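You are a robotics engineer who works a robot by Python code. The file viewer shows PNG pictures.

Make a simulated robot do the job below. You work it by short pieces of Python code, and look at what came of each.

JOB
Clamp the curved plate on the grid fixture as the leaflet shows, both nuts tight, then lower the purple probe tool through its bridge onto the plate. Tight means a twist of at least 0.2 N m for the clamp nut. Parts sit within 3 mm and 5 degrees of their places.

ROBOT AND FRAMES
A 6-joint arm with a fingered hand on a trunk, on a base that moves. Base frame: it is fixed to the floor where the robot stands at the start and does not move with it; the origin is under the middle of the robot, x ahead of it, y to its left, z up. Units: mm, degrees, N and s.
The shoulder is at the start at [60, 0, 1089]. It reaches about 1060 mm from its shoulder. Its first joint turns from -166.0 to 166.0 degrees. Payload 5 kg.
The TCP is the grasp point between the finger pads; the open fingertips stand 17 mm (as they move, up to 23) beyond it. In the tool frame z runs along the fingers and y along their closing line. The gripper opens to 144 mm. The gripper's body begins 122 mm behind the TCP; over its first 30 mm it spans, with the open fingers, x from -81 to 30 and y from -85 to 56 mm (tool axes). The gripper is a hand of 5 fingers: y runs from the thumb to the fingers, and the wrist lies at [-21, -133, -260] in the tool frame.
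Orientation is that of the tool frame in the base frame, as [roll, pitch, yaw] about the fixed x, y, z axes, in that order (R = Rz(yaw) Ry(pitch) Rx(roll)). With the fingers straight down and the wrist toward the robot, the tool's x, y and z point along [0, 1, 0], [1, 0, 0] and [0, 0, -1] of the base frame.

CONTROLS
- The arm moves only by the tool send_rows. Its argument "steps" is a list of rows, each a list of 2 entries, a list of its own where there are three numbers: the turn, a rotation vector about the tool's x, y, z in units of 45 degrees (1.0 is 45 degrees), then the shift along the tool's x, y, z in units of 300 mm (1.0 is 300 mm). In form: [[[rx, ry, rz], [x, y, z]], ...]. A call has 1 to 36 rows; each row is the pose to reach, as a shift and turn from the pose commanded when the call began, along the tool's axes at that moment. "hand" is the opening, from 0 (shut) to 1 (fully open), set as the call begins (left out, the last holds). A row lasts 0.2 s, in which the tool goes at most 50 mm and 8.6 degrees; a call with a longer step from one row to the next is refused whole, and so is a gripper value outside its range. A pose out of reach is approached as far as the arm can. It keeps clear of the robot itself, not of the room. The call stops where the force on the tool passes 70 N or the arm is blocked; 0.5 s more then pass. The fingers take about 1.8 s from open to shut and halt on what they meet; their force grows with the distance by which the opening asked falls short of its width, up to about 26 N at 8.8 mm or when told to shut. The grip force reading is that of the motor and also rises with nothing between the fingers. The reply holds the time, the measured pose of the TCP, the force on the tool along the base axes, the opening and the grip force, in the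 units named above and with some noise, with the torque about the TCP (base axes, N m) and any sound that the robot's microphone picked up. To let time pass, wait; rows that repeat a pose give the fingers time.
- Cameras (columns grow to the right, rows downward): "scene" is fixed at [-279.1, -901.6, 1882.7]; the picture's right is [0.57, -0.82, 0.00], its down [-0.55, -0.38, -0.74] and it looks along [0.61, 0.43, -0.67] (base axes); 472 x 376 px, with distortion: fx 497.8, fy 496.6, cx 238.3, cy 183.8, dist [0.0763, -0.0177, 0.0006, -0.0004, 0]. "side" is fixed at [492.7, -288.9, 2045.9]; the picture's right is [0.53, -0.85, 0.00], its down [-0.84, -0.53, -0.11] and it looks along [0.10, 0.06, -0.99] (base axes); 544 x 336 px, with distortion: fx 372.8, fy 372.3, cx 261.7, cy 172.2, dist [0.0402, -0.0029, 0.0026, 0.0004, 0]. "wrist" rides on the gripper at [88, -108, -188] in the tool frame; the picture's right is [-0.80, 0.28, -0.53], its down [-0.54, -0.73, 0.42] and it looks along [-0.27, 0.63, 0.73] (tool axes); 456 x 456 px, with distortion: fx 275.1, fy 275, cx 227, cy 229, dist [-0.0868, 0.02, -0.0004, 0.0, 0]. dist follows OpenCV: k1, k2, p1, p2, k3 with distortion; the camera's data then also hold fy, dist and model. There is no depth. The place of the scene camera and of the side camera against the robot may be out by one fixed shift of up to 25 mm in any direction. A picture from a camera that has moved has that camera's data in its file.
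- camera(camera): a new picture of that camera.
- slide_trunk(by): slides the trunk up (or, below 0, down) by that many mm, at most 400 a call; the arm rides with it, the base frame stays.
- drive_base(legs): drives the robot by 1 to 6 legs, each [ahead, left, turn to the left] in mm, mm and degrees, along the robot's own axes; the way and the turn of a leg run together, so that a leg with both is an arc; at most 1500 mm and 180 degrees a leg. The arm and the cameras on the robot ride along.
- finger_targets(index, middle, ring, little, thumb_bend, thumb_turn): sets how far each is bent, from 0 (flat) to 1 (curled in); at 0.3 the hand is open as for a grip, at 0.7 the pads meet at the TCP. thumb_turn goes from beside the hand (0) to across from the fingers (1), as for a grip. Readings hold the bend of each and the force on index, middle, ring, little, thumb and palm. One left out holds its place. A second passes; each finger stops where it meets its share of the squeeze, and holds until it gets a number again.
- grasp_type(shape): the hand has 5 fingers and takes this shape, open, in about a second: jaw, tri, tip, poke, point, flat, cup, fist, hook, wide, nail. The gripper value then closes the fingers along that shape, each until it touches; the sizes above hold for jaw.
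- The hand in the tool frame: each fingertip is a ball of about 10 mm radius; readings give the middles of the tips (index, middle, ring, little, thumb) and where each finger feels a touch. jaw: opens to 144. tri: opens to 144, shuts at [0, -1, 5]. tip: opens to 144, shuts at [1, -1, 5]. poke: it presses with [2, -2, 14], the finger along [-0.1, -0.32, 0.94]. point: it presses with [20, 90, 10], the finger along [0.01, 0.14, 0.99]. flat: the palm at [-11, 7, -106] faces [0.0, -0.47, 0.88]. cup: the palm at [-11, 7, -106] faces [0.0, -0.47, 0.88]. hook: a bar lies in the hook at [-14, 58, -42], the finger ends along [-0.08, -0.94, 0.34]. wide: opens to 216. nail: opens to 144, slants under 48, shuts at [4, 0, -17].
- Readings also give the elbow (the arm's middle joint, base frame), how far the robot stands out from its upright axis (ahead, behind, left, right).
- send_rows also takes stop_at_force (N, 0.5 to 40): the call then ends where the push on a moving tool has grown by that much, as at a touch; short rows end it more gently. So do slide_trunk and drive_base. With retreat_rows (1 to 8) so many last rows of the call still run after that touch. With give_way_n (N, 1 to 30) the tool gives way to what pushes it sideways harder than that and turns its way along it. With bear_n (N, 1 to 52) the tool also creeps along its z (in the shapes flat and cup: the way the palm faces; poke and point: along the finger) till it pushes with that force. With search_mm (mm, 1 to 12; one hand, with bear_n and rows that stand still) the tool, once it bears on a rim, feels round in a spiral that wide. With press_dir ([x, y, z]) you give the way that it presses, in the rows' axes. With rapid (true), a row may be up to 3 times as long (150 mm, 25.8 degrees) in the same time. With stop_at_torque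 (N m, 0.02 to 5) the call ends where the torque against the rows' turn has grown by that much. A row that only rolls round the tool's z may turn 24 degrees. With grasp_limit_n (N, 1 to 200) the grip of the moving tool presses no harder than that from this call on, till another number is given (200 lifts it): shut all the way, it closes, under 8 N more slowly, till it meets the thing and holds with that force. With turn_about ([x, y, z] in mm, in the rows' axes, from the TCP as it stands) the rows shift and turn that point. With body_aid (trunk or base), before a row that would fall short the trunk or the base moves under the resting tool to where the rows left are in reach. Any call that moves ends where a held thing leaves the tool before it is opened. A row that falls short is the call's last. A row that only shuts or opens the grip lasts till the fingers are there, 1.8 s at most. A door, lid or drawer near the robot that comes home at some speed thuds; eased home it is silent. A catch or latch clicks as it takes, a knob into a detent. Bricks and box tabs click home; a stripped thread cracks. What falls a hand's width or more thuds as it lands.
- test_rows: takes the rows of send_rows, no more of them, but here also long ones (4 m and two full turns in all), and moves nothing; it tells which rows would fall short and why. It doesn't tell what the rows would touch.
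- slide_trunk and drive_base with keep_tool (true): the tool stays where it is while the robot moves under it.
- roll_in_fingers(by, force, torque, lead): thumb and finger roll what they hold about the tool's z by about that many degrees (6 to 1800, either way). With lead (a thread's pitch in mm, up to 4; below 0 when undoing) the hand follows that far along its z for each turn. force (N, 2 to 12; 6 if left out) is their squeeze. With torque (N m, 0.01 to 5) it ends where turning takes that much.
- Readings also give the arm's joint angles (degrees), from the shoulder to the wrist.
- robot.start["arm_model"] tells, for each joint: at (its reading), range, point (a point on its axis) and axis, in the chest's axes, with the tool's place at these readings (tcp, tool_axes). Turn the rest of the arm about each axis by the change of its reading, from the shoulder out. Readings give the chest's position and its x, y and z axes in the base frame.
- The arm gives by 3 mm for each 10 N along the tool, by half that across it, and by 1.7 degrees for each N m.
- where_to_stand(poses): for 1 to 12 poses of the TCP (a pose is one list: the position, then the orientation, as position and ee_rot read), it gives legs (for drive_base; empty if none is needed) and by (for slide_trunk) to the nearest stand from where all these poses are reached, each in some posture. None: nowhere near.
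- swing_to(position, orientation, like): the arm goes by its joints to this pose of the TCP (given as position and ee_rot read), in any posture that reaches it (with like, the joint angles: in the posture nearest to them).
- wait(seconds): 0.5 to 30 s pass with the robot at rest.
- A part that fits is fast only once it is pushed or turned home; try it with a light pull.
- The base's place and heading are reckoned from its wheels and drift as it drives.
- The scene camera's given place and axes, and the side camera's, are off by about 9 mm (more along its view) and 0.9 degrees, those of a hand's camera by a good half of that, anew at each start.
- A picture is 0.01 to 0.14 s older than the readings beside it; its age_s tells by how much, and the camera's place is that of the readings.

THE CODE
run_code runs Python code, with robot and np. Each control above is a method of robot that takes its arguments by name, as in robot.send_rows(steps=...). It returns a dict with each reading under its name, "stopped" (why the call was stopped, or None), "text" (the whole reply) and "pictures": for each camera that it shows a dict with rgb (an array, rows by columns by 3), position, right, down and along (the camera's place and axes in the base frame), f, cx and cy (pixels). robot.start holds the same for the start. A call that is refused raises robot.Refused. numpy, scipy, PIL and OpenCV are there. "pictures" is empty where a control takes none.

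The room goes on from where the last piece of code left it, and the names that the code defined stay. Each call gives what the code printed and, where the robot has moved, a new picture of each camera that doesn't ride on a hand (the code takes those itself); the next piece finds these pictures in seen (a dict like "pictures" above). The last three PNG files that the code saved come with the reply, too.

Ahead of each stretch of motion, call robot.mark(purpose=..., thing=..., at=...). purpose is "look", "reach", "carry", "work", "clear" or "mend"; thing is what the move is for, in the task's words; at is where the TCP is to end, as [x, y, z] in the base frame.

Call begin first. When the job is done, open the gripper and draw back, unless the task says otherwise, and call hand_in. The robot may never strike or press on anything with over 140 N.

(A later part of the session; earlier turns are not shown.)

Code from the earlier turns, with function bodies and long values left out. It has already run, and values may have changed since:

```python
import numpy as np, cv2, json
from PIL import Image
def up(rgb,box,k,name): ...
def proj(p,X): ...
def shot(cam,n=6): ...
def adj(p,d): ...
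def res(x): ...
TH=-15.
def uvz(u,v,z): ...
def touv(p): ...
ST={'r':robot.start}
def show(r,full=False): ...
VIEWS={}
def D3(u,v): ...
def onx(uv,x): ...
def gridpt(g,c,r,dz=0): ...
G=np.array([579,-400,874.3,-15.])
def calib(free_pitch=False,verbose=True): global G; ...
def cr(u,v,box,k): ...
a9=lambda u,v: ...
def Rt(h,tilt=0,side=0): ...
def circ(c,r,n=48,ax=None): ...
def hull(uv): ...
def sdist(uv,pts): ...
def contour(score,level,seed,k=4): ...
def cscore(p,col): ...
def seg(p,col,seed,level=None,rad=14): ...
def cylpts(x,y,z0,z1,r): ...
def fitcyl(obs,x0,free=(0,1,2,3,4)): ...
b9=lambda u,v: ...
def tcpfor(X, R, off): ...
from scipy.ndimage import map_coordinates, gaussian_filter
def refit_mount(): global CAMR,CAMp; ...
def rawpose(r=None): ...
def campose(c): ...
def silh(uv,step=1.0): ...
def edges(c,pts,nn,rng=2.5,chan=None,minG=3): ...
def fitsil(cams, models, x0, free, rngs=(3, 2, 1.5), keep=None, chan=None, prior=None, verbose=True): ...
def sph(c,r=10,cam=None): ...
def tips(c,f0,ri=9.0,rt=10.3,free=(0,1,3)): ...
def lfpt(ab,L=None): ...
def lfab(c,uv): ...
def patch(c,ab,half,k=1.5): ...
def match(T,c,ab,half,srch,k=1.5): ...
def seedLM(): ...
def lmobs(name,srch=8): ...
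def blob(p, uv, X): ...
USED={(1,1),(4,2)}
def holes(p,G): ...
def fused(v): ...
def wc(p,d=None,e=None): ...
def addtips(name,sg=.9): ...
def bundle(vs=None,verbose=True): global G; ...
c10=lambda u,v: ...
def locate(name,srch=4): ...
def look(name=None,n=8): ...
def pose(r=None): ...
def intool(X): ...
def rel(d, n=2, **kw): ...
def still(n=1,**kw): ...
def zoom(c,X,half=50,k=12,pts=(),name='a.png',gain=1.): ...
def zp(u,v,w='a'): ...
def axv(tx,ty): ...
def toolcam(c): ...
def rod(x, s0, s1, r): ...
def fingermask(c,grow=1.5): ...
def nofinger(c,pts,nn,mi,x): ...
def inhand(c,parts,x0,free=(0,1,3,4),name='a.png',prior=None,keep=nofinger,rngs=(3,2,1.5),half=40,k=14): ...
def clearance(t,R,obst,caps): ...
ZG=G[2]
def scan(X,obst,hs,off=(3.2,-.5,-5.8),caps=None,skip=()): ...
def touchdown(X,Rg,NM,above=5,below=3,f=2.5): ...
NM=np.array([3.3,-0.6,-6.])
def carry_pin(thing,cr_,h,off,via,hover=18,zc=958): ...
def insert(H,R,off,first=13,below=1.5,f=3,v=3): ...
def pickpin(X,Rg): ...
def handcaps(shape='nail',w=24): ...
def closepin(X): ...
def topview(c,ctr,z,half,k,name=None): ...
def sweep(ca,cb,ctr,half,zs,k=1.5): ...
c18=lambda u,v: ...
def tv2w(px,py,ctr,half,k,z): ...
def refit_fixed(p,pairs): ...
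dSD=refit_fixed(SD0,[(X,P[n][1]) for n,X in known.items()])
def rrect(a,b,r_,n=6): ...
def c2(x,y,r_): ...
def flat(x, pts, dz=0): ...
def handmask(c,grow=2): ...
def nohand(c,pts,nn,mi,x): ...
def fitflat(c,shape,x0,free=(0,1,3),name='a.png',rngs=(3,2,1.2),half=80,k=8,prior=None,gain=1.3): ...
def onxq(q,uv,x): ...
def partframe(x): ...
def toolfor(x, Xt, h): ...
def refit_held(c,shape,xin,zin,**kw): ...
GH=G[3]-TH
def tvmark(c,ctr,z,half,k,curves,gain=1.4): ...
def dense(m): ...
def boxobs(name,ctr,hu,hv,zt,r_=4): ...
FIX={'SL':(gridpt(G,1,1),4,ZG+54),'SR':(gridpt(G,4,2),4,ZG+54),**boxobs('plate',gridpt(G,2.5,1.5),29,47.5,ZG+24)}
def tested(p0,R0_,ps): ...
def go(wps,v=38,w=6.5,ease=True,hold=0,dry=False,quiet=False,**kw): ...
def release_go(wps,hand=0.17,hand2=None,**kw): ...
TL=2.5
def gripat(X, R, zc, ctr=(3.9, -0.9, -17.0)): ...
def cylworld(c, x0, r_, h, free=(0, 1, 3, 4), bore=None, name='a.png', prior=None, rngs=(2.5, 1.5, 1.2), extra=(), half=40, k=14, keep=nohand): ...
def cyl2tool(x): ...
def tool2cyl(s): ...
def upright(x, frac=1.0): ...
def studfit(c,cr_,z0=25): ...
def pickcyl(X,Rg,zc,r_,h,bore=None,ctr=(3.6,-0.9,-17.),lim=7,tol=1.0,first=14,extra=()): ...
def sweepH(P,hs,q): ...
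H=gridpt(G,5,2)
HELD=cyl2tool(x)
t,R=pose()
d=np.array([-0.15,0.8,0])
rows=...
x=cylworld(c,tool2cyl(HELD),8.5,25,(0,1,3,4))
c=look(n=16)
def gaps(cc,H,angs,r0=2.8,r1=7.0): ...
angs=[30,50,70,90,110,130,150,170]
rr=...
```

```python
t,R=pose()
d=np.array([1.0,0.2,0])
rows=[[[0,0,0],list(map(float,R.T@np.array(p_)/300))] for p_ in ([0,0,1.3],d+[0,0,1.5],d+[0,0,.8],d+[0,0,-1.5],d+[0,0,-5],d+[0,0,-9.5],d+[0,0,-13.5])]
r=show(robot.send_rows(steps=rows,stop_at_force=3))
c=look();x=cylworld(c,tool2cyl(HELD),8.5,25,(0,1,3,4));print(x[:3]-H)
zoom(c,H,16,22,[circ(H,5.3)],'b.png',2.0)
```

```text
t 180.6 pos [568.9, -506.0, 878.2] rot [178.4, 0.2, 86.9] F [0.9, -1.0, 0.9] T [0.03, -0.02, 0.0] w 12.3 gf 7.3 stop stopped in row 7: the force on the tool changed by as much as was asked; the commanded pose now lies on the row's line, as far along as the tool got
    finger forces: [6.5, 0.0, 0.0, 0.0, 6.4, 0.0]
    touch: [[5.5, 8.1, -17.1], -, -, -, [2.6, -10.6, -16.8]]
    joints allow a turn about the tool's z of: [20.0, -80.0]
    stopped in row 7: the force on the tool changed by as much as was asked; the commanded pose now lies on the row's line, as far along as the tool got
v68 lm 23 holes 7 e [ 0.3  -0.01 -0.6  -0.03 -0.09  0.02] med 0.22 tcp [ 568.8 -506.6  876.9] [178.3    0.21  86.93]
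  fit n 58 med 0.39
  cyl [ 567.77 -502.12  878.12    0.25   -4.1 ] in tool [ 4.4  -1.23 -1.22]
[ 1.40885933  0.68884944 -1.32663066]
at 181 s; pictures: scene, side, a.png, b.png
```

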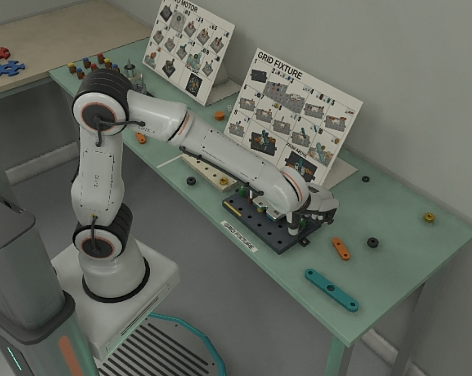

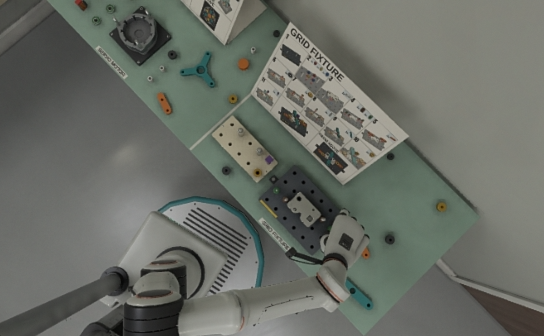

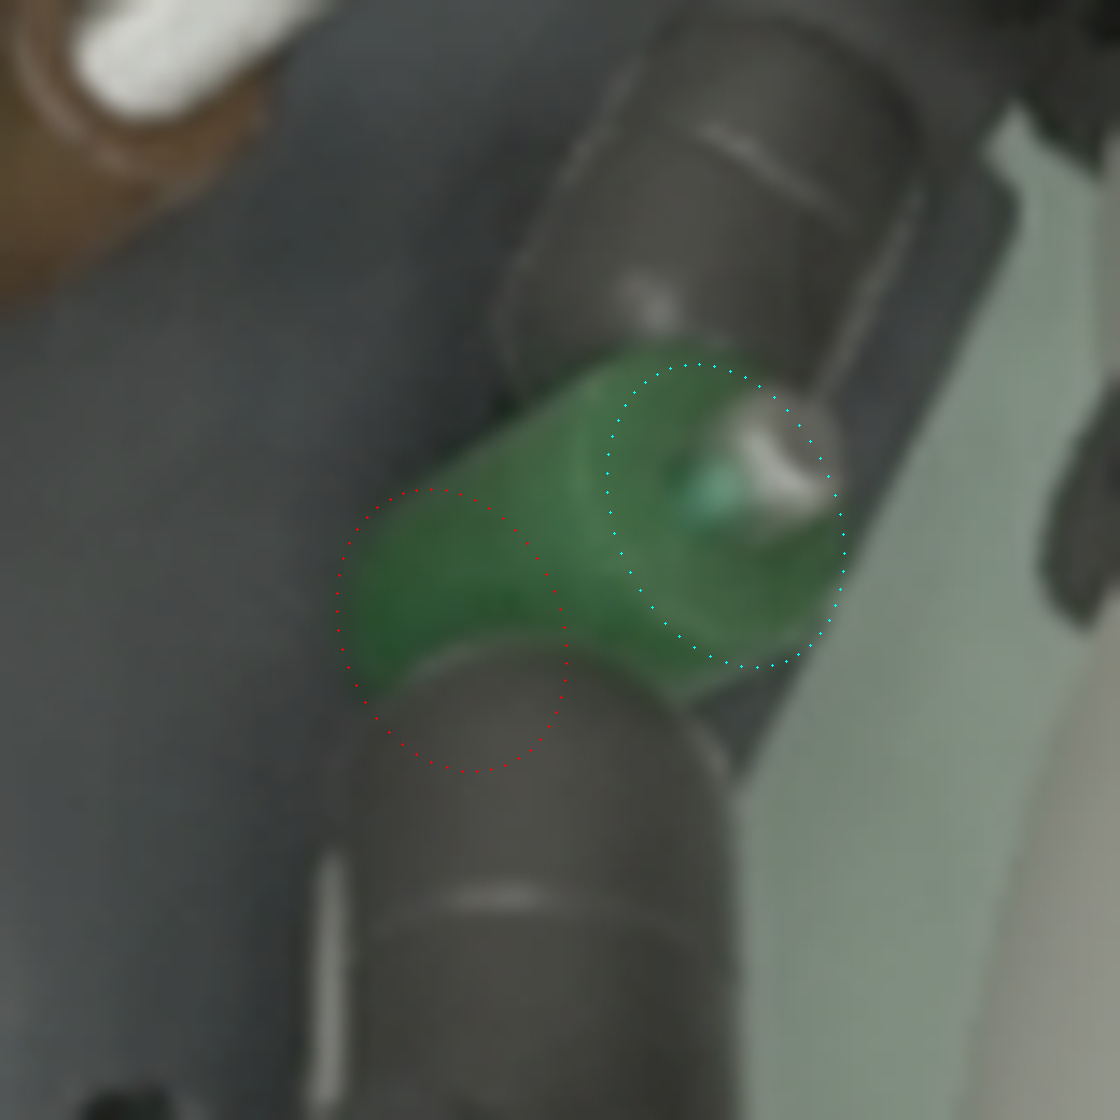

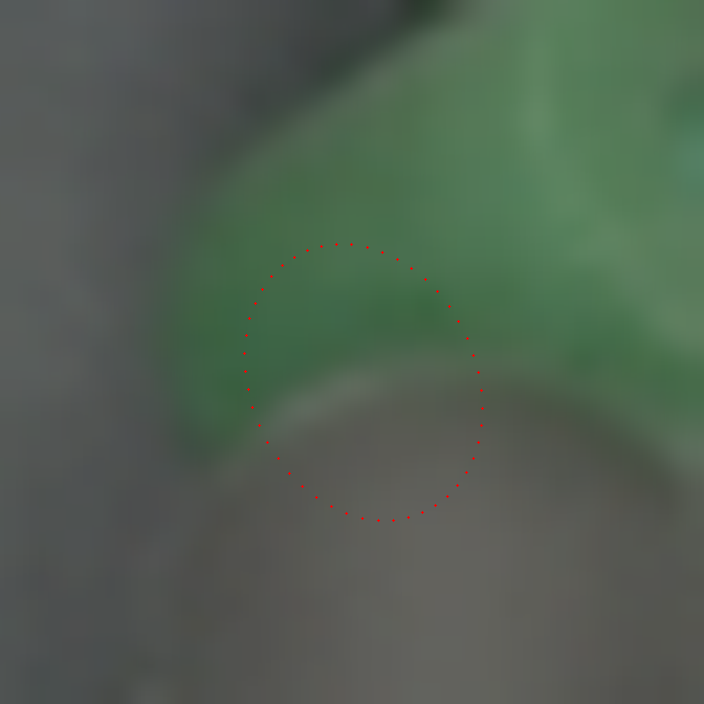

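```python
USED.add((5,2));FIX['hR']=(gridpt(G,5,2),8.7,ZG+25);FIX['hR_t']=(gridpt(G,5,2),3.5,ZG+32)
def visible(X,names=None):
    out=[]
    for n,v in VIEWS.items():
        if names and n not in names: continue
        try: cc=wc(v)
        except Exception as e: continue
        d=np.array(X)-cc['position']
        if d@cc['along']<50: continue
        uv=proj(cc,X)[0]
        if 15<uv[0]<441 and 15<uv[1]<441 and (d@cc['along'])/np.linalg.norm(d)>.6:
            cc.setdefault('r',v['r'])
            try: vis=nohand(cc,uv[None],None,0,None)[0]
            except Exception as e: vis=None
            if vis is not False and vis!=False: out.append((n,int(np.linalg.norm(d)),uv.round().astype(int).tolist()))
    return out
print(visible(uvz(713,-446,869.5)));print(visible(uvz(570,314,869.5)))
```

```text
[('v2', 383, [207, 439]), ('v4', 740, [327, 141]), ('v5', 718, [348, 119]), ('v6', 717, [352, 118]), ('v7', 717, [352, 118]), ('v8', 728, [338, 129]), ('v9', 328, [142, 118]), ('v10', 315, [148, 104]), ('v11', 683, [348, 133]), ('v12', 677, [353, 129]), ('v13', 677, [353, 129]), ('v14', 305, [119, 123]), ('v15', 295, [123, 111]), ('v16', 636, [320, 113]), ('v17', 634, [324, 110]), ('v18', 636, [342, 128]), ('v19', 638, [350, 136]), ('v20', 637, [351, 135]), ('v21', 323, [71, 87]), ('v22', 314, [70, 73]), ('v26', 356, [166, 100]), ('v27', 354, [168, 98]), ('v28', 349, [171, 90]), ('v29', 350, [172, 91]), ('v32', 209, [159, 384]), ('v33', 210, [171, 370]), ('v34', 193, [182, 371]), ('v35', 189, [184, 369]), ('v36', 219, [164, 371]), ('v42', 699, [334, 113]), ('v43', 693, [337, 110]), ('v44', 693, [337, 110])]
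[]
at 181 s; pictures: none, as the robot has not moved
```

```python
ctr=(713,-446)
ims=[topview(wc(VIEWS[n]),ctr,869.5,55,6) for n in ('v32','v10')]
Image.fromarray(np.concatenate(ims,1)).save('a.png')
ctr2=(570,314)
ims=[topview(wc(VIEWS[n]),ctr2,869.5,55,6) for n in ('v58','v53')]
Image.fromarray(np.concatenate(ims,1)).save('b.png')
sd=adj(shot('side',10),dSD)
ims=[topview(sd,c_,869.5,55,6) for c_ in (ctr,ctr2)]
Image.fromarray(np.concatenate(ims,1)).save('c.png')
```

```text
at 181 s; pictures: a.png, b.png, c.png
```

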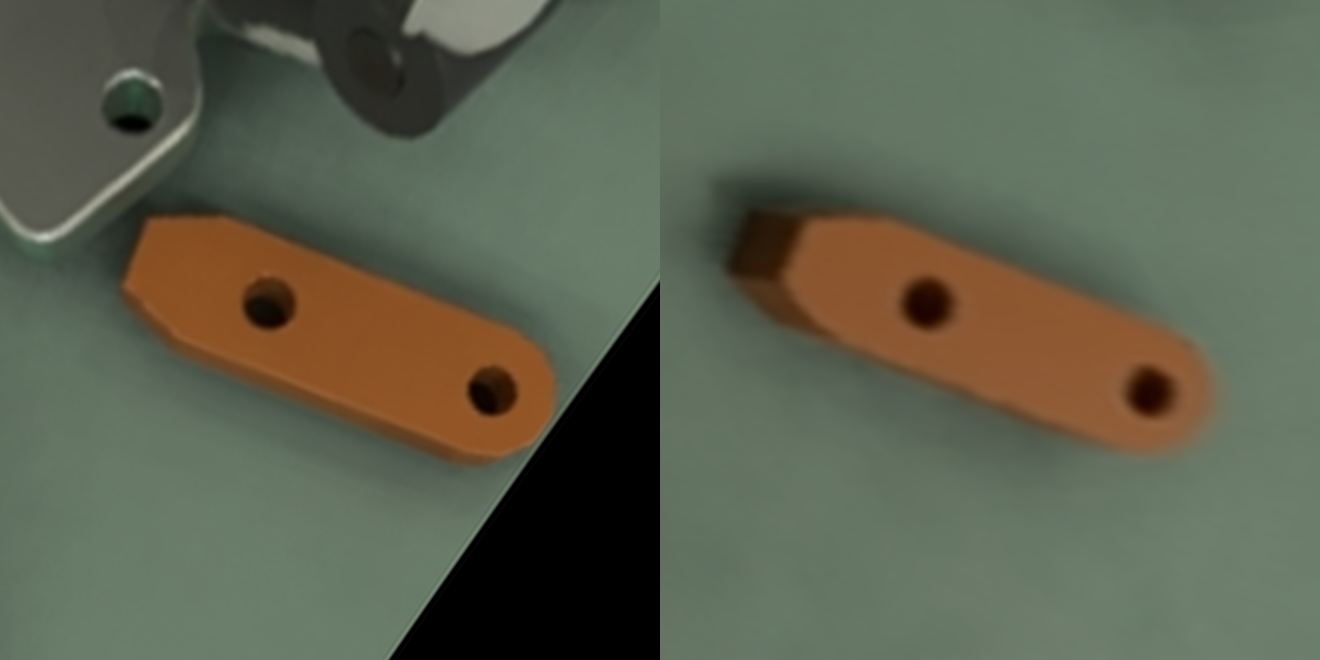

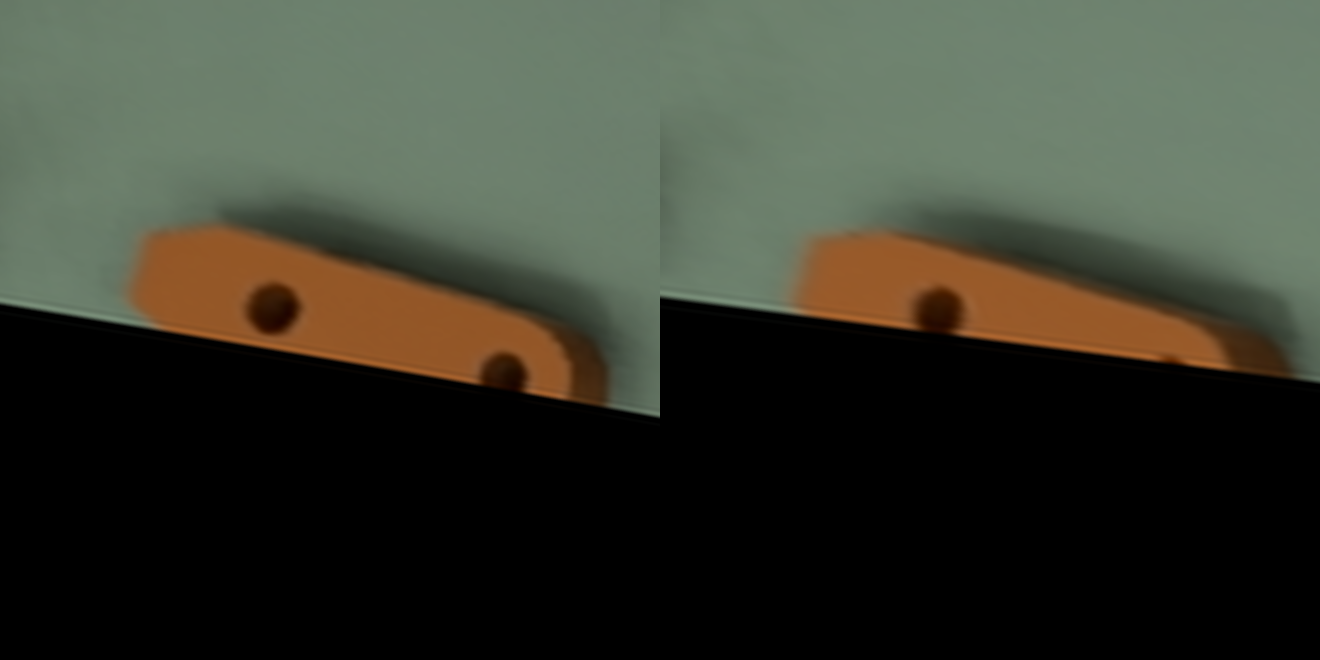

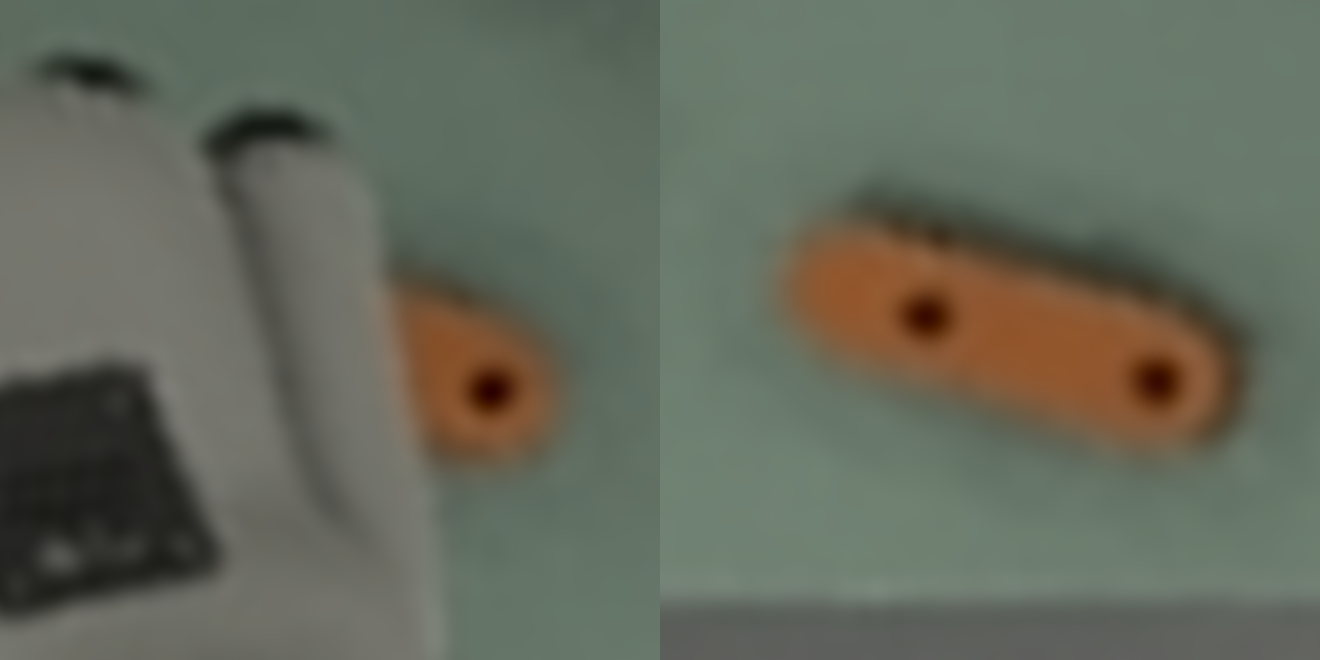

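```python
print(NM)
arc=lambda cx,r_,a0,a1,n=9:np.c_[cx+r_*np.cos(np.radians(np.linspace(a0,a1,n))),r_*np.sin(np.radians(np.linspace(a0,a1,n)))]
# part axes: (left, back); origin middle hole; nose to the left
STRAP=[np.r_[[(24,-5.8),(24,5.8),(12,11)],arc(-40,11,90,270,13),[(12,-11)]],c2(0,0,4.4),c2(-40,0,4.15)]
def prism(x,pts,th): return np.r_[flat(x,pts),flat(x,pts,-th)]
def fitstrap(c,x0,free=(0,1,3),name='a.png',rngs=(3,2,1.2),half=60,k=10,prior=None,shape=STRAP,th=10):
    cs=c if isinstance(c,list) else [c]
    ms=[lambda x:prism(x,shape[0],th)]+[(lambda x,p_=p_:flat(x,p_)) for p_ in shape[1:]]
    x=fitsil(cs,ms,x0,free,rngs=rngs,keep=nohand,prior=prior);print('  part',touv(x[:3]).round(2),x[3:].round(2))
    dn=lambda P_:np.concatenate([np.linspace(a,b,max(2,int(np.linalg.norm(a-b)/1.5))) for a,b in zip(P_,np.roll(P_,-1,0))])
    if name: zoom(cs[-1],flat(x,shape[0]).mean(0),half,k,[dn(flat(x,shape[0])),dn(flat(x,shape[0],-th))]+[flat(x,p_) for p_ in shape[1:]],name,1.3)
    return x
xs1=fitstrap([wc(VIEWS['v10']),wc(VIEWS['v32'])],[*uvz(717.5,-436,869.5),-21.4,0,0],name=None)
NS=np.array([3.4,-0.9,-5.6])
t,R=pose();Xg=flat(xs1,np.array([[-13.,0]]),-10)[0];Rg=Rt(xs1[3],TL);tf=tcpfor(Xg,Rg,NS)
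ST['thing']='second green heel pin';ST['next']='orange strap'
wps=[(t+[0,0,14],R,7),(np.r_[t[:2],922],R,20),(uvz(700,-410,922),Rt(-10,TL)),(tf+[0,0,38],Rg,20),(tf+[0,0,20],Rg,14)]
r=release_go(wps,hand=0.225)
c=look();print(r['fingertips']);up(c['rgb'],(0,0,456,456),2,'c.png')
xs=fitstrap(c,xs1);print(xs-xs1,intool(flat(xs,np.array([[-13.,0]]),-10)[0]))
```

```text
[ 3.3 -0.6 -6. ]
  fit n 511 med 0.4
  part [ 717.5  -435.88  869.5 ] [-21.67   0.     0.  ]
rows 13 ikerr 0.0 maxdq 9 minJ2 1.0 minJ6 23.0 maxJ4 123.0 qend [ 57.  10.   0. 117.  35.  23. -60.]
t 182.3 pos [568.9, -505.9, 878.2] rot [178.4, 0.2, 86.9] F [0.5, -0.1, -0.3] T [0.01, -0.01, -0.02] w 32.4 gf 0.0 stop None
    mean force: [0.07, -0.14, -0.13]
    finger forces: [0.0, 0.0, 0.0, 0.1, 0.0, 0.0]
    joints allow a turn about the tool's z of: [20.0, -80.0]
t 185.3 pos [570.5, -621.0, 872.9] rot [177.5, -0.1, 53.5] F [0.1, -0.3, 0.4] T [0.01, 0.0, 0.0] w 32.4 gf 0.1 stop None
    finger forces: [0.0, 0.0, 0.0, 0.1, 0.0, 0.1]
    joints allow a turn about the tool's z of: [0.0, -100.0]
v69 lm 0 holes 2 e [ 0.77 -0.39  0.57  0.02 -0.01 -0.1 ] med 0.48 tcp [ 571.4 -621.2  873.6] [177.49  -0.06  53.33]
[[2.2, 26.1, -16.0], [-11.7, -6.0, -67.5], [-35.0, -9.8, -79.2], [-51.0, -11.7, -88.6], [3.4, -27.4, -17.8]]
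  fit n 204 med 0.26
  part [ 717.41 -435.91  869.5 ] [-22.59   0.     0.  ]
[-0.09153709 -0.00503704  0.         -0.91926816  0.          0.        ] [ 3.7954238 -2.4404652 13.9669823]
at 185 s; pictures: scene, side, c.png, a.png
```

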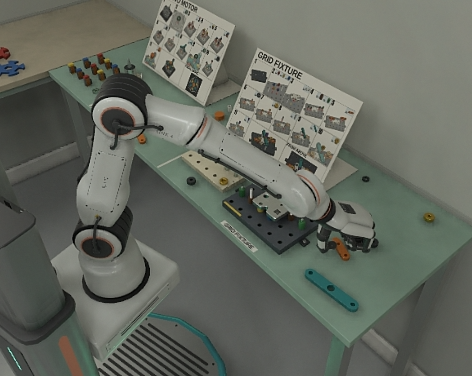

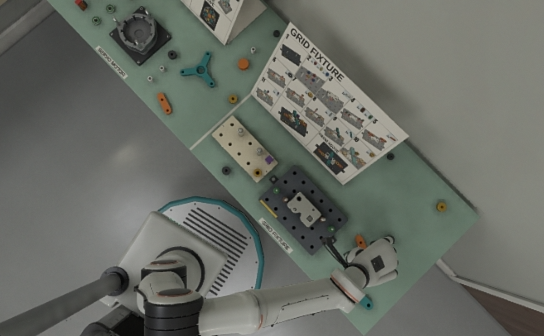

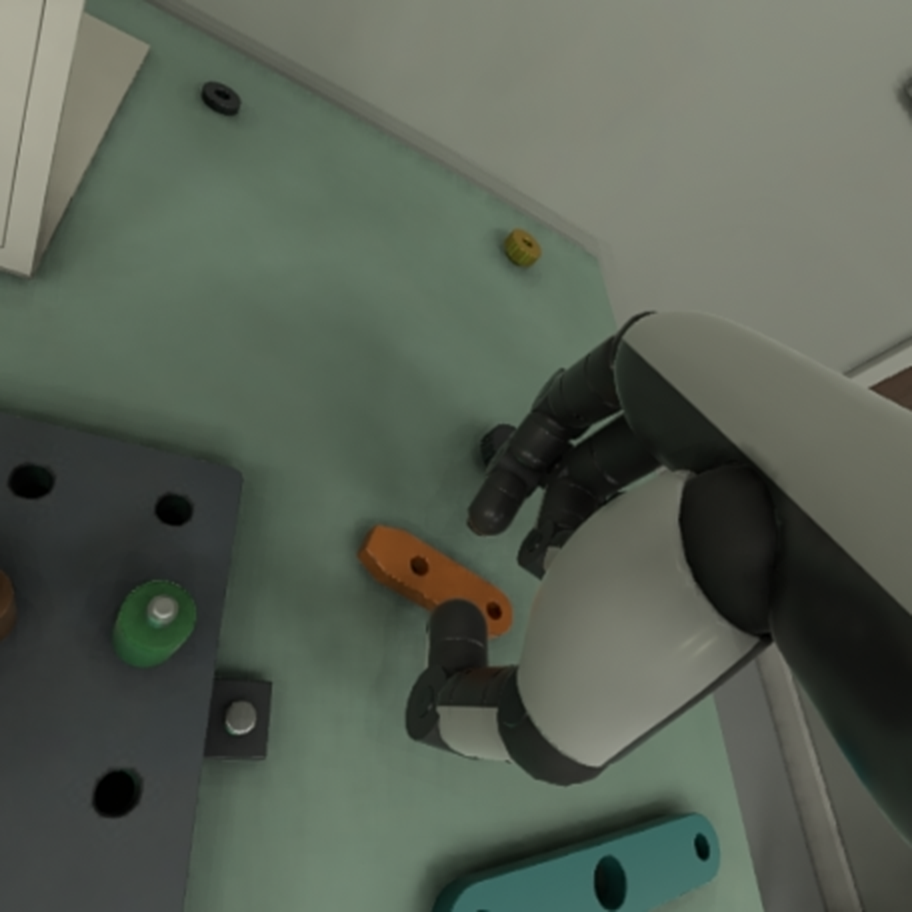

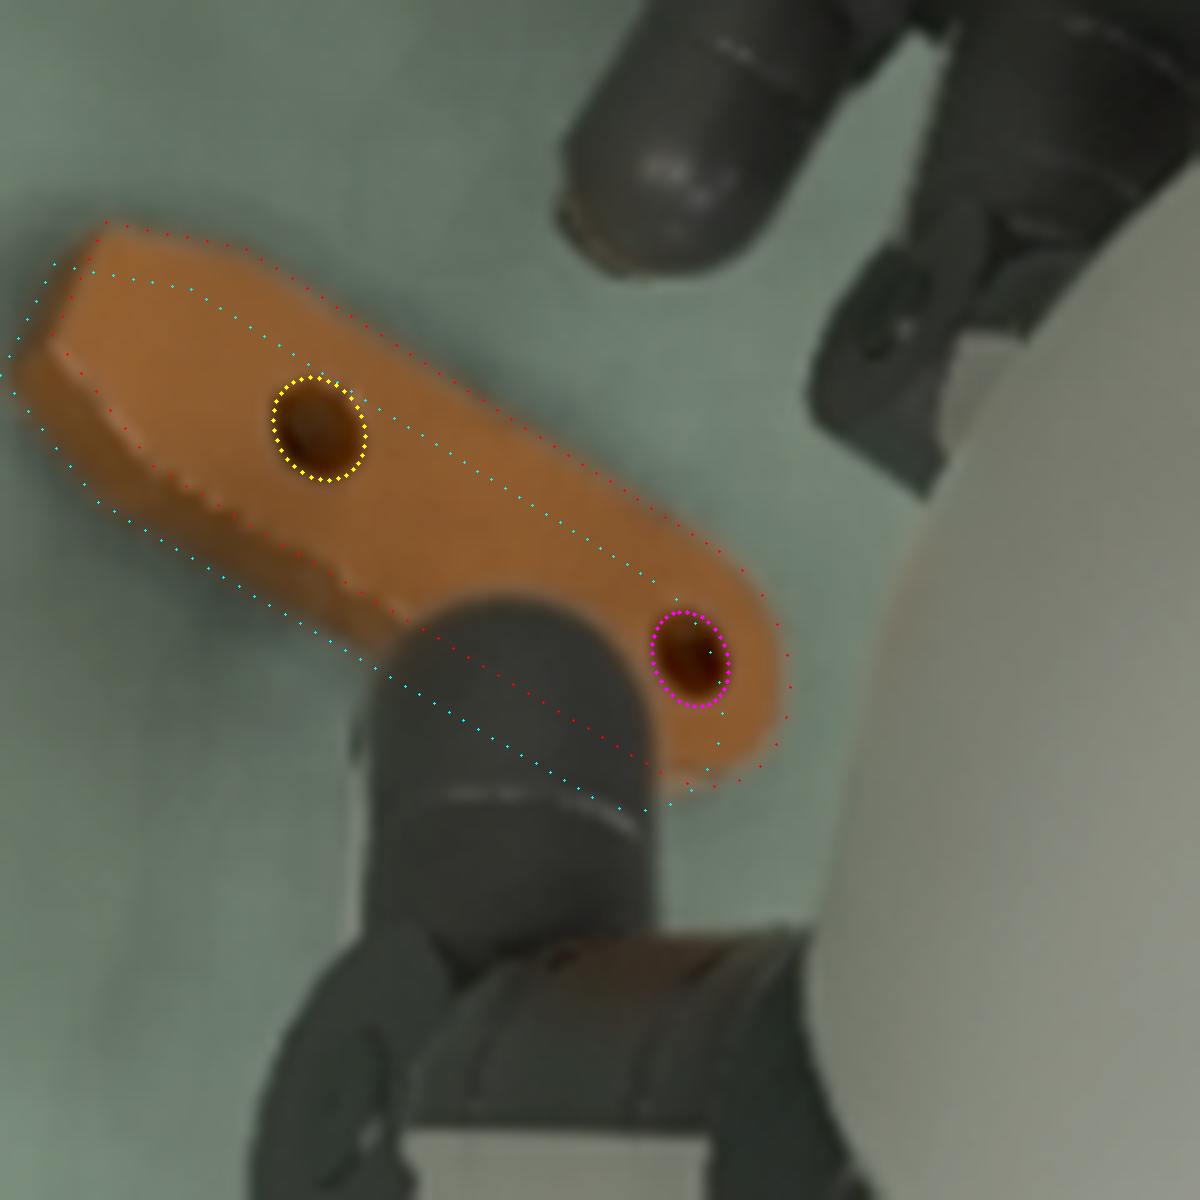

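```python
Xg=flat(xs,np.array([[-13.,0]]),-10)[0];Rg=Rt(xs[3],TL)
r=touchdown(Xg,Rg,NS,above=11,below=3,f=2.5)
c=look();xs=fitstrap(c,xs,name='b.png');o=intool(flat(xs,np.array([[-13.,0]]),-10)[0]);print(o)
assert r['stopped'] and -7.5<o[2]<-3 and abs(o[1]+.9)<2.5
r=still(1,hand=0,grasp_limit_n=10,bear_n=2.5)
c=look();print(r['fingertips']);xs=fitstrap(c,xs);print(intool(xs[:3]))
```

```text
t 187.2 pos [571.0, -620.9, 854.2] rot [177.5, 0.0, 52.5] F [-0.5, 0.4, 0.6] T [0.04, 0.0, 0.01] w 32.6 gf 0.1 stop stopped in row 7: the force on the tool changed by as much as was asked; the commanded pose now lies on the row's line, as far along as the tool got
    finger forces: [0.0, 0.0, 0.0, 0.1, 0.3, 0.0]
    touch: [-, -, -, -, [3.3, -28.0, -6.2]]
    joints allow a turn about the tool's z of: [0.0, -100.0]
    stopped in row 7: the force on the tool changed by as much as was asked; the commanded pose now lies on the row's line, as far along as the tool got
v70 lm 0 holes 2 e [ 1.    0.83  0.04 -0.    0.   -0.07] med 0.15 tcp [ 571.5 -620.6  854.5] [177.54  -0.06  52.45]
  fit n 172 med 0.25
  part [ 717.5  -436.16  869.5 ] [-21.59   0.     0.  ]
[ 3.1046742  -0.98617159 -5.05864064]
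t 189.3 pos [570.7, -621.4, 854.1] rot [177.5, 0.0, 52.5] F [1.0, 1.1, 2.8] T [0.03, 0.06, 0.0] w 16.7 gf 9.7 stop None
    finger forces: [9.1, 0.1, 0.0, 0.0, 8.2, 0.0]
    touch: [[3.7, 10.0, -15.3], -, -, -, [2.8, -12.3, -16.1]]
    joints allow a turn about the tool's z of: [0.0, -100.0]
v71 lm 0 holes 2 e [ 0.71  0.62 -0.19 -0.02  0.   -0.08] med 0.32 tcp [ 571.2 -620.6  853.6] [177.48   0.    52.45]
[[3.7, 17.0, -16.4], [-12.5, -4.9, -80.3], [-35.5, -9.2, -91.1], [-51.8, -8.5, -98.8], [2.9, -20.7, -17.9]]
  fit n 133 med 0.22
  part [ 716.38 -435.65  869.5 ] [-21.18   0.     0.  ]
[ 16.32526244  -1.69714256 -15.9835759 ]
at 189 s; pictures: scene, side, b.png, a.png
```

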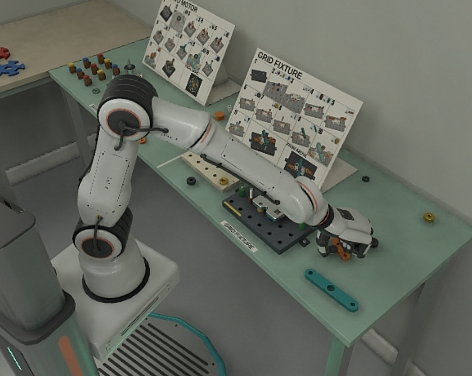

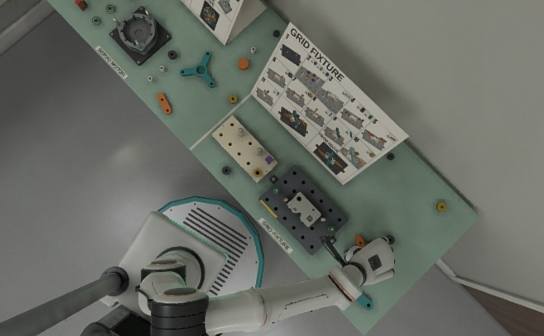

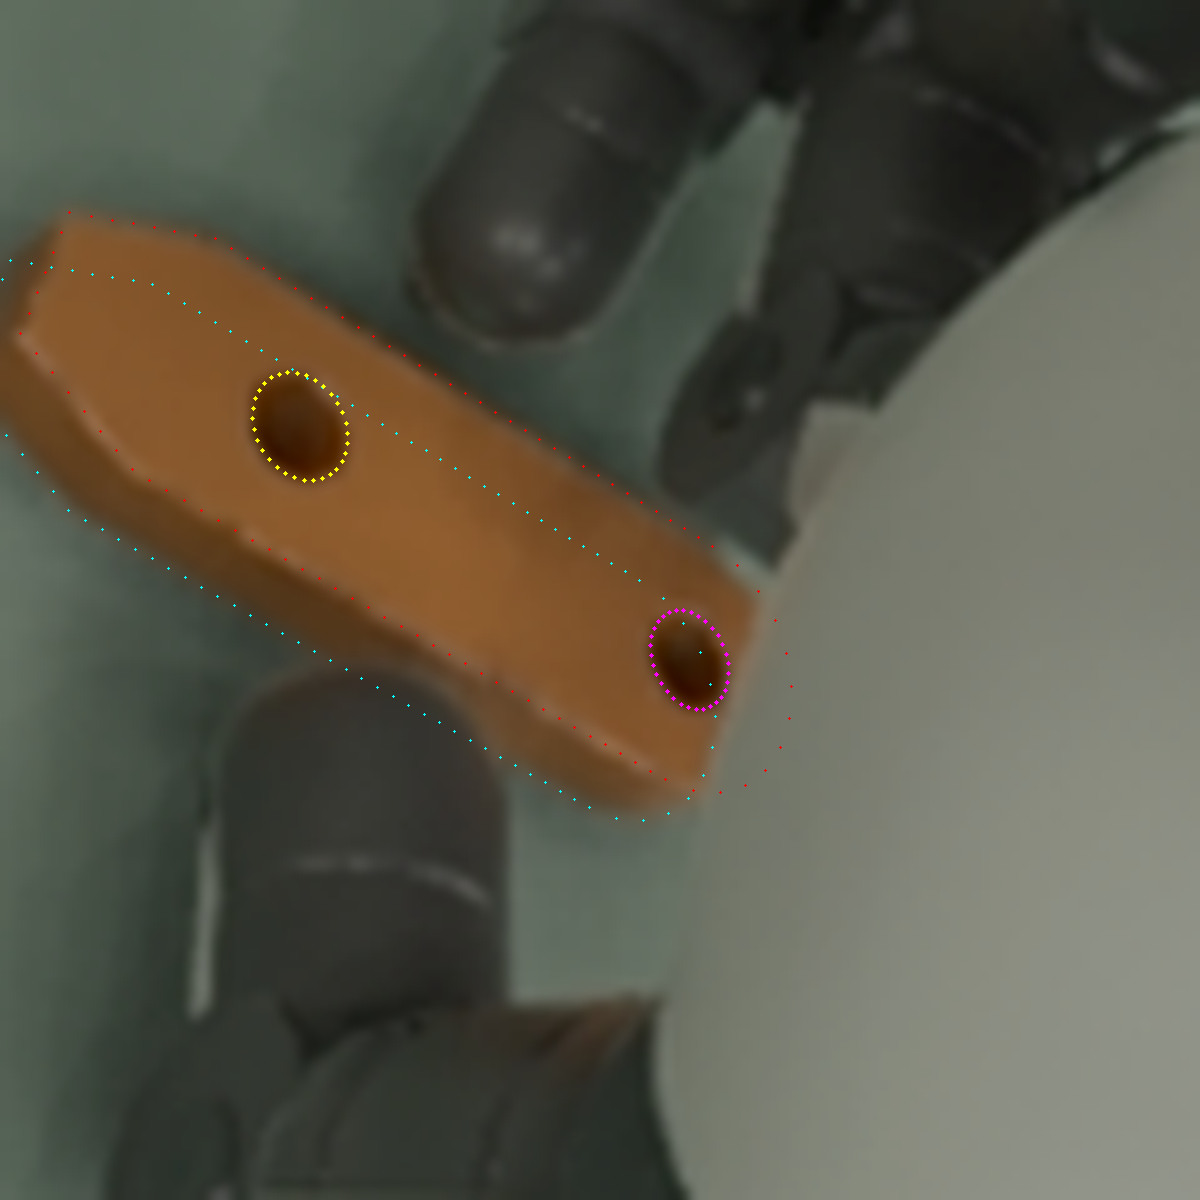

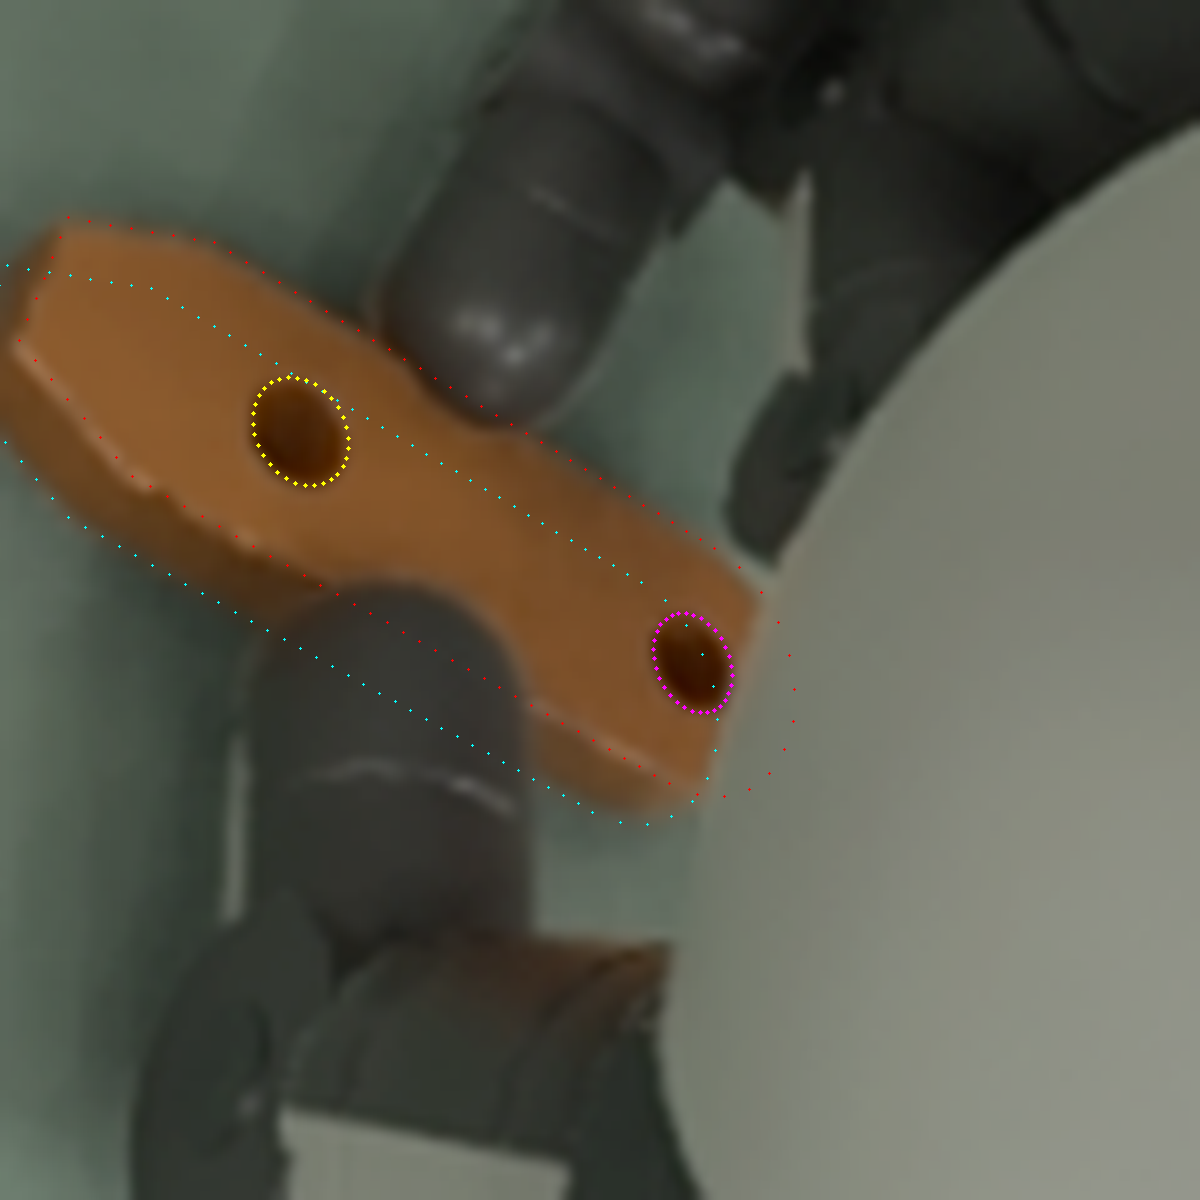

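```python
def flat2tool(x):
    t,R=pose();P_=flat(x,np.array([[0,0],[1.,0],[0,1.]]));return (P_-t)@R
def tool2flat(Pt):
    t,R=pose();P_=t+Pt@R.T;ex=P_[1]-P_[0];ey=P_[2]-P_[0]
    h=np.degrees(np.arctan2(ex[1],ex[0]))-90-TH
    return np.r_[P_[0],(h+180)%360-180,np.degrees(np.arctan(ex[2]/np.hypot(*ex[:2]))),np.degrees(np.arctan(ey[2]/np.hypot(*ey[:2])))]
HF=flat2tool(xs);print(tool2flat(HF)-xs)
t,R0_=pose();S=gridpt(G,4,2,35);tf,R=toolfor(xs,S,GH)
wps=[(t+[0,0,16],R0_,8),(np.r_[t[:2],900]+[-1,4,0],R0_,22),(uvz(690,-380,945),Rt(-7,TL),28),(tf+[0,0,41],R,18),(tf+[0,0,35],R,8)]
go(wps,dry=True)
robot.mark(purpose='carry',thing='orange strap',at=list(map(float,tf)))
r=go(wps,quiet=True)
c=look();print(r['fingertips']);up(c['rgb'],(0,0,456,456),2,'c.png')
x0=tool2flat(HF);xs=fitstrap(c,x0,(0,1,3,4,5),half=64);print(x0-np.r_[S,GH,0,0],xs-np.r_[S,GH,0,0])
```

```text
[ 0.  0.  0. -0.  0.  0.]
rows 13 ikerr 0.0 maxdq 8 minJ2 -7.0 minJ6 20.0 maxJ4 127.0 qend [ 51.  -7.   0. 127.  32.  39. -75.]
t 192.3 pos [574.1, -479.3, 932.2] rot [177.3, -0.1, 73.9] F [-0.8, -0.7, -1.5] T [-0.01, -0.01, -0.03] w 15.8 gf 9.8 stop None
    finger forces: [7.1, 0.0, 0.0, 0.0, 7.0, 0.1]
    touch: [[4.1, 9.0, -15.2], -, -, -, [2.3, -13.2, -14.7]]
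    joints allow a turn about the tool's z of: [10.0, -90.0]
v72 lm 36 holes 9 e [ 0.34 -0.34  0.03 -0.01  0.03  0.07] med 0.19 tcp [ 574.6 -479.9  932.4] [177.33  -0.12  73.98]
[[3.7, 17.0, -16.4], [-11.8, -4.1, -82.8], [-36.2, -6.9, -93.2], [-51.9, -6.4, -99.8], [2.9, -20.7, -17.9]]
  fit n 131 med 0.17
  part [ 676.28 -297.77  948.34] [ 1.31  1.99 -0.86]
[ 0.20274087  0.58939866 33.89393436  0.1226272   0.12103149  0.15288146] [-0.39286396  1.48026892 33.89393436  1.08427616  1.99461478 -0.85752276]
at 192 s; pictures: scene, side, c.png, a.png
```

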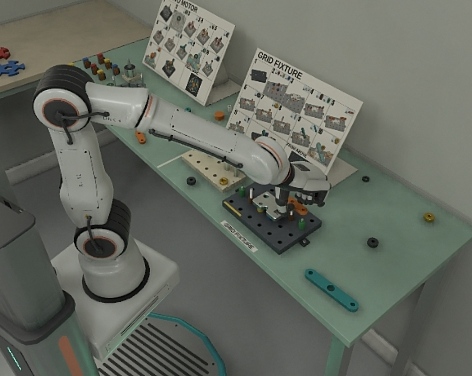

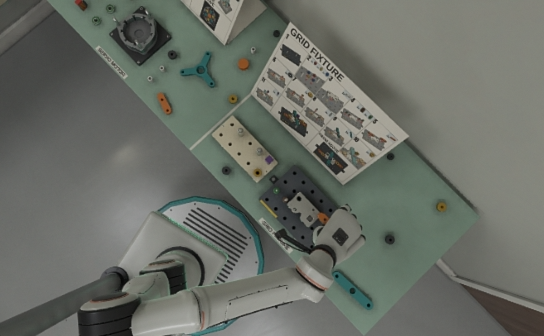

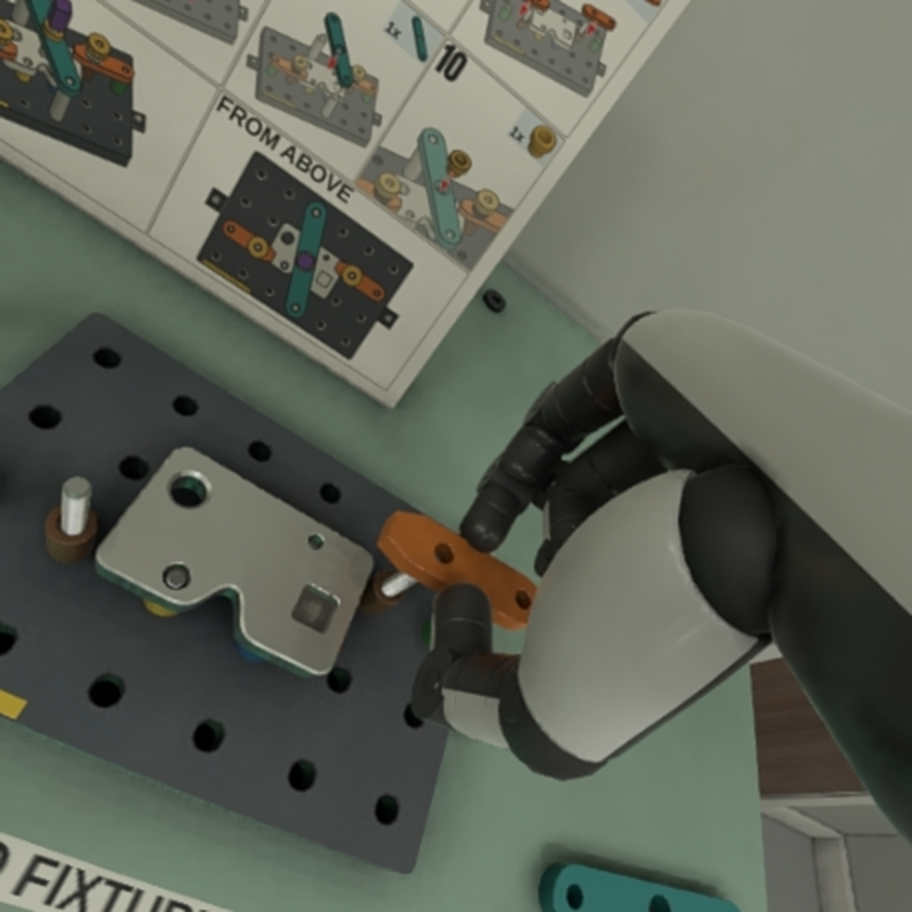

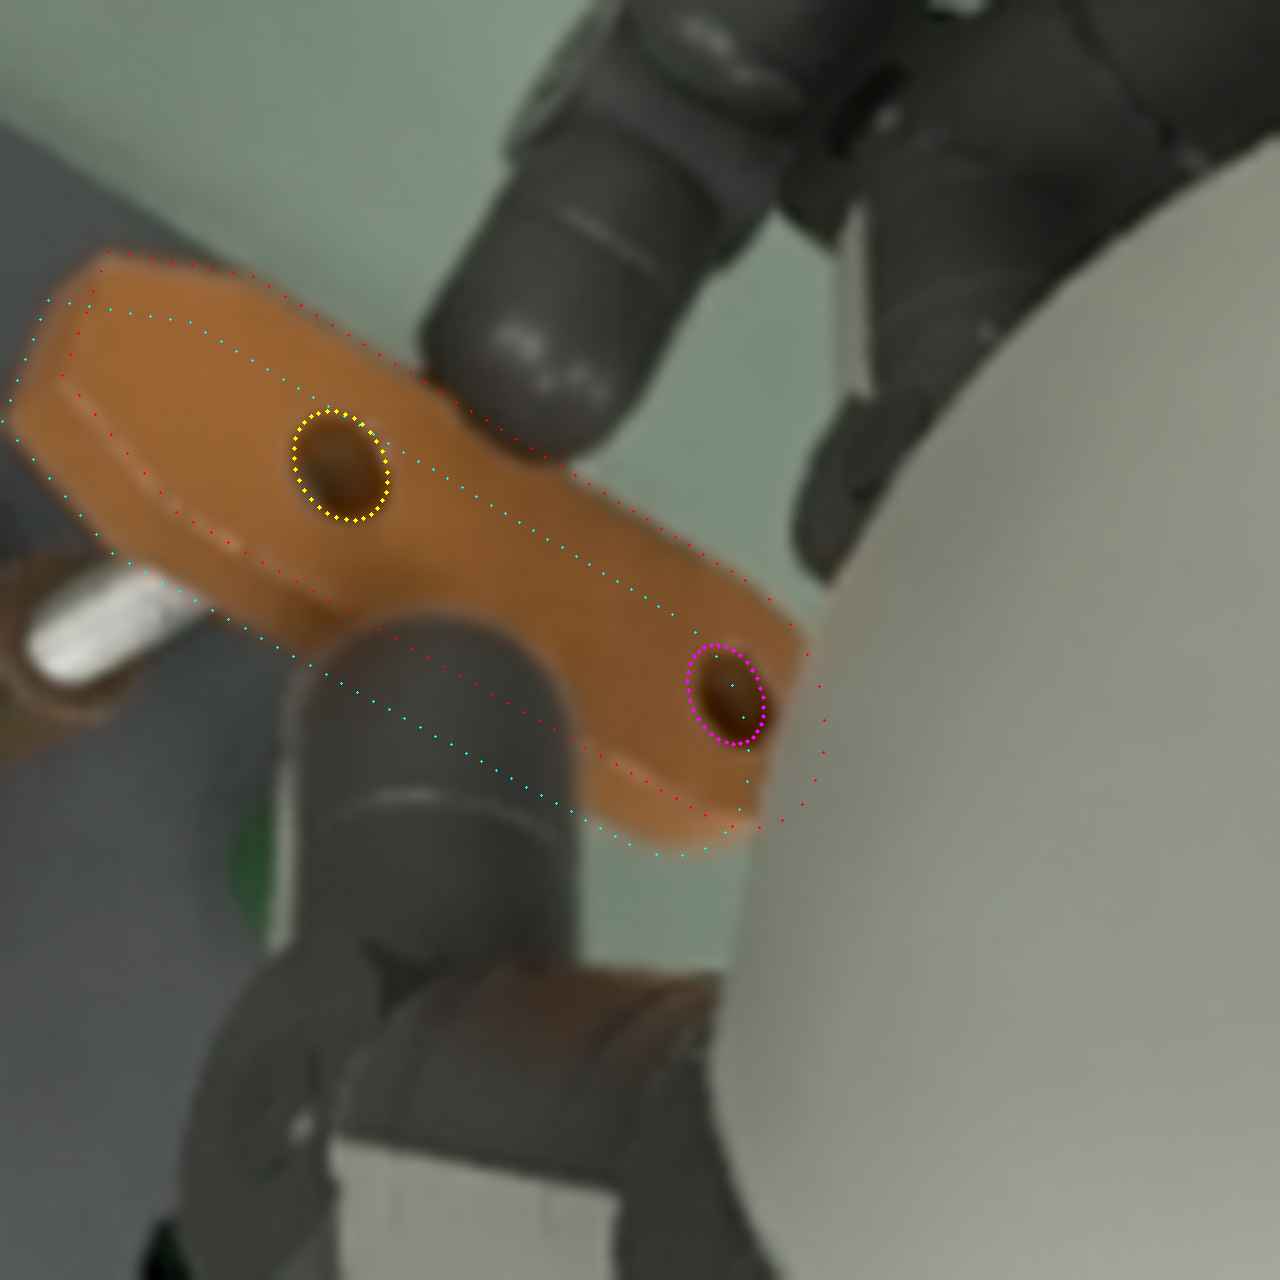

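```python
c=look(n=16)
ca=wc(VIEWS['v71']);ta,Ra=ca['tcp'];tb,Rb=c['tcp']
xa0=np.r_[uvz(716.38,-435.65,869.5),-21.18,0,0]
for fr in ((0,1,3),(0,1,2,3),(0,1,2,3,4,5)):
    xa=fitstrap(ca,xa0,fr,name=None,rngs=(2,1.2,1.2));xb=fitstrap(c,x0,fr,name=None,rngs=(3,2,1.2,1.2))
    print(fr,(Ra.T@(xa[:3]-ta)).round(2),(Rb.T@(xb[:3]-tb)).round(2),(Ra.T@(flat(xa,np.array([[-40.,0]]))[0]-ta)).round(2),(Rb.T@(flat(xb,np.array([[-40.,0]]))[0]-tb)).round(2))
for cc in (ca,c): print(tips(cc,np.array(cc['r']['fingertips'])).round(2))
a=VIEWS['v71']['rgb'][240:330,180:280].astype(float);b=c['rgb'][240:330,180:280].astype(float)
im=np.stack([a.mean(2)*2,b.mean(2)*2*a.mean()/b.mean(),b.mean(2)*2*a.mean()/b.mean()],2).clip(0,255).astype(np.uint8)
up(im,(0,0,100,90),12,'a.png')
print(studfit(c,(4,2),22),studfit(wc(VIEWS['v68']),(4,2),22),studfit(wc(VIEWS['v61']),(4,2),22))
```

```text
v73 lm 36 holes 9 e [ 0.34 -0.34  0.03 -0.01  0.03  0.07] med 0.19 tcp [ 574.6 -479.9  932.4] [177.33  -0.12  73.97]
  fit n 134 med 0.22
  part [ 716.38 -435.65  869.5 ] [-21.18   0.     0.  ]
  fit n 128 med 0.18
  part [ 676.29 -297.93  948.34] [-0.32  0.12  0.15]
(0, 1, 3) [ 16.33  -1.7  -15.98] [ 16.86  -2.51 -16.01] [-23.66  -0.74 -15.94] [-23.14  -2.01 -15.99]
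  fit n 136 med 0.11
  part [ 717.86 -437.27  866.49] [-20.83   0.     0.  ]
  fit n 131 med 0.19
  part [ 677.25 -298.42  946.85] [-0.12  0.12  0.15]
(0, 1, 2, 3) [ 15.39   0.15 -12.88] [ 16.38  -1.6  -14.49] [-24.59   1.36 -12.83] [-23.62  -0.97 -14.46]
  fit n 135 med 0.13
  part [ 717.13 -436.32  868.07] [-20.16   0.95  -1.31]
  fit n 130 med 0.19
  part [ 676.66 -297.99  947.77] [ 1.04  1.65 -0.47]
(0, 1, 2, 3, 4, 5) [ 15.99  -0.81 -14.51] [ 16.8   -2.16 -15.43] [-23.97   0.82 -13.77] [-23.17  -0.78 -14.29]
[[  3.99  17.27 -16.4    9.14]
 [  2.84 -20.41 -17.9   10.32]]
[[  4.17  16.75 -16.4    9.48]
 [  2.83 -20.94 -17.9   10.44]]
  fit n 73 med 0.23
  fit n 110 med 0.18
  fit n 100 med 0.15
[-2.06746002  1.19388875 22.         61.13860472  3.0977898 ] [-1.09074047  0.81737172 22.         54.66394782  3.84189475] [-1.17374013  0.81306545 22.         54.76059486  3.83173203]
at 192 s; pictures: a.png
```

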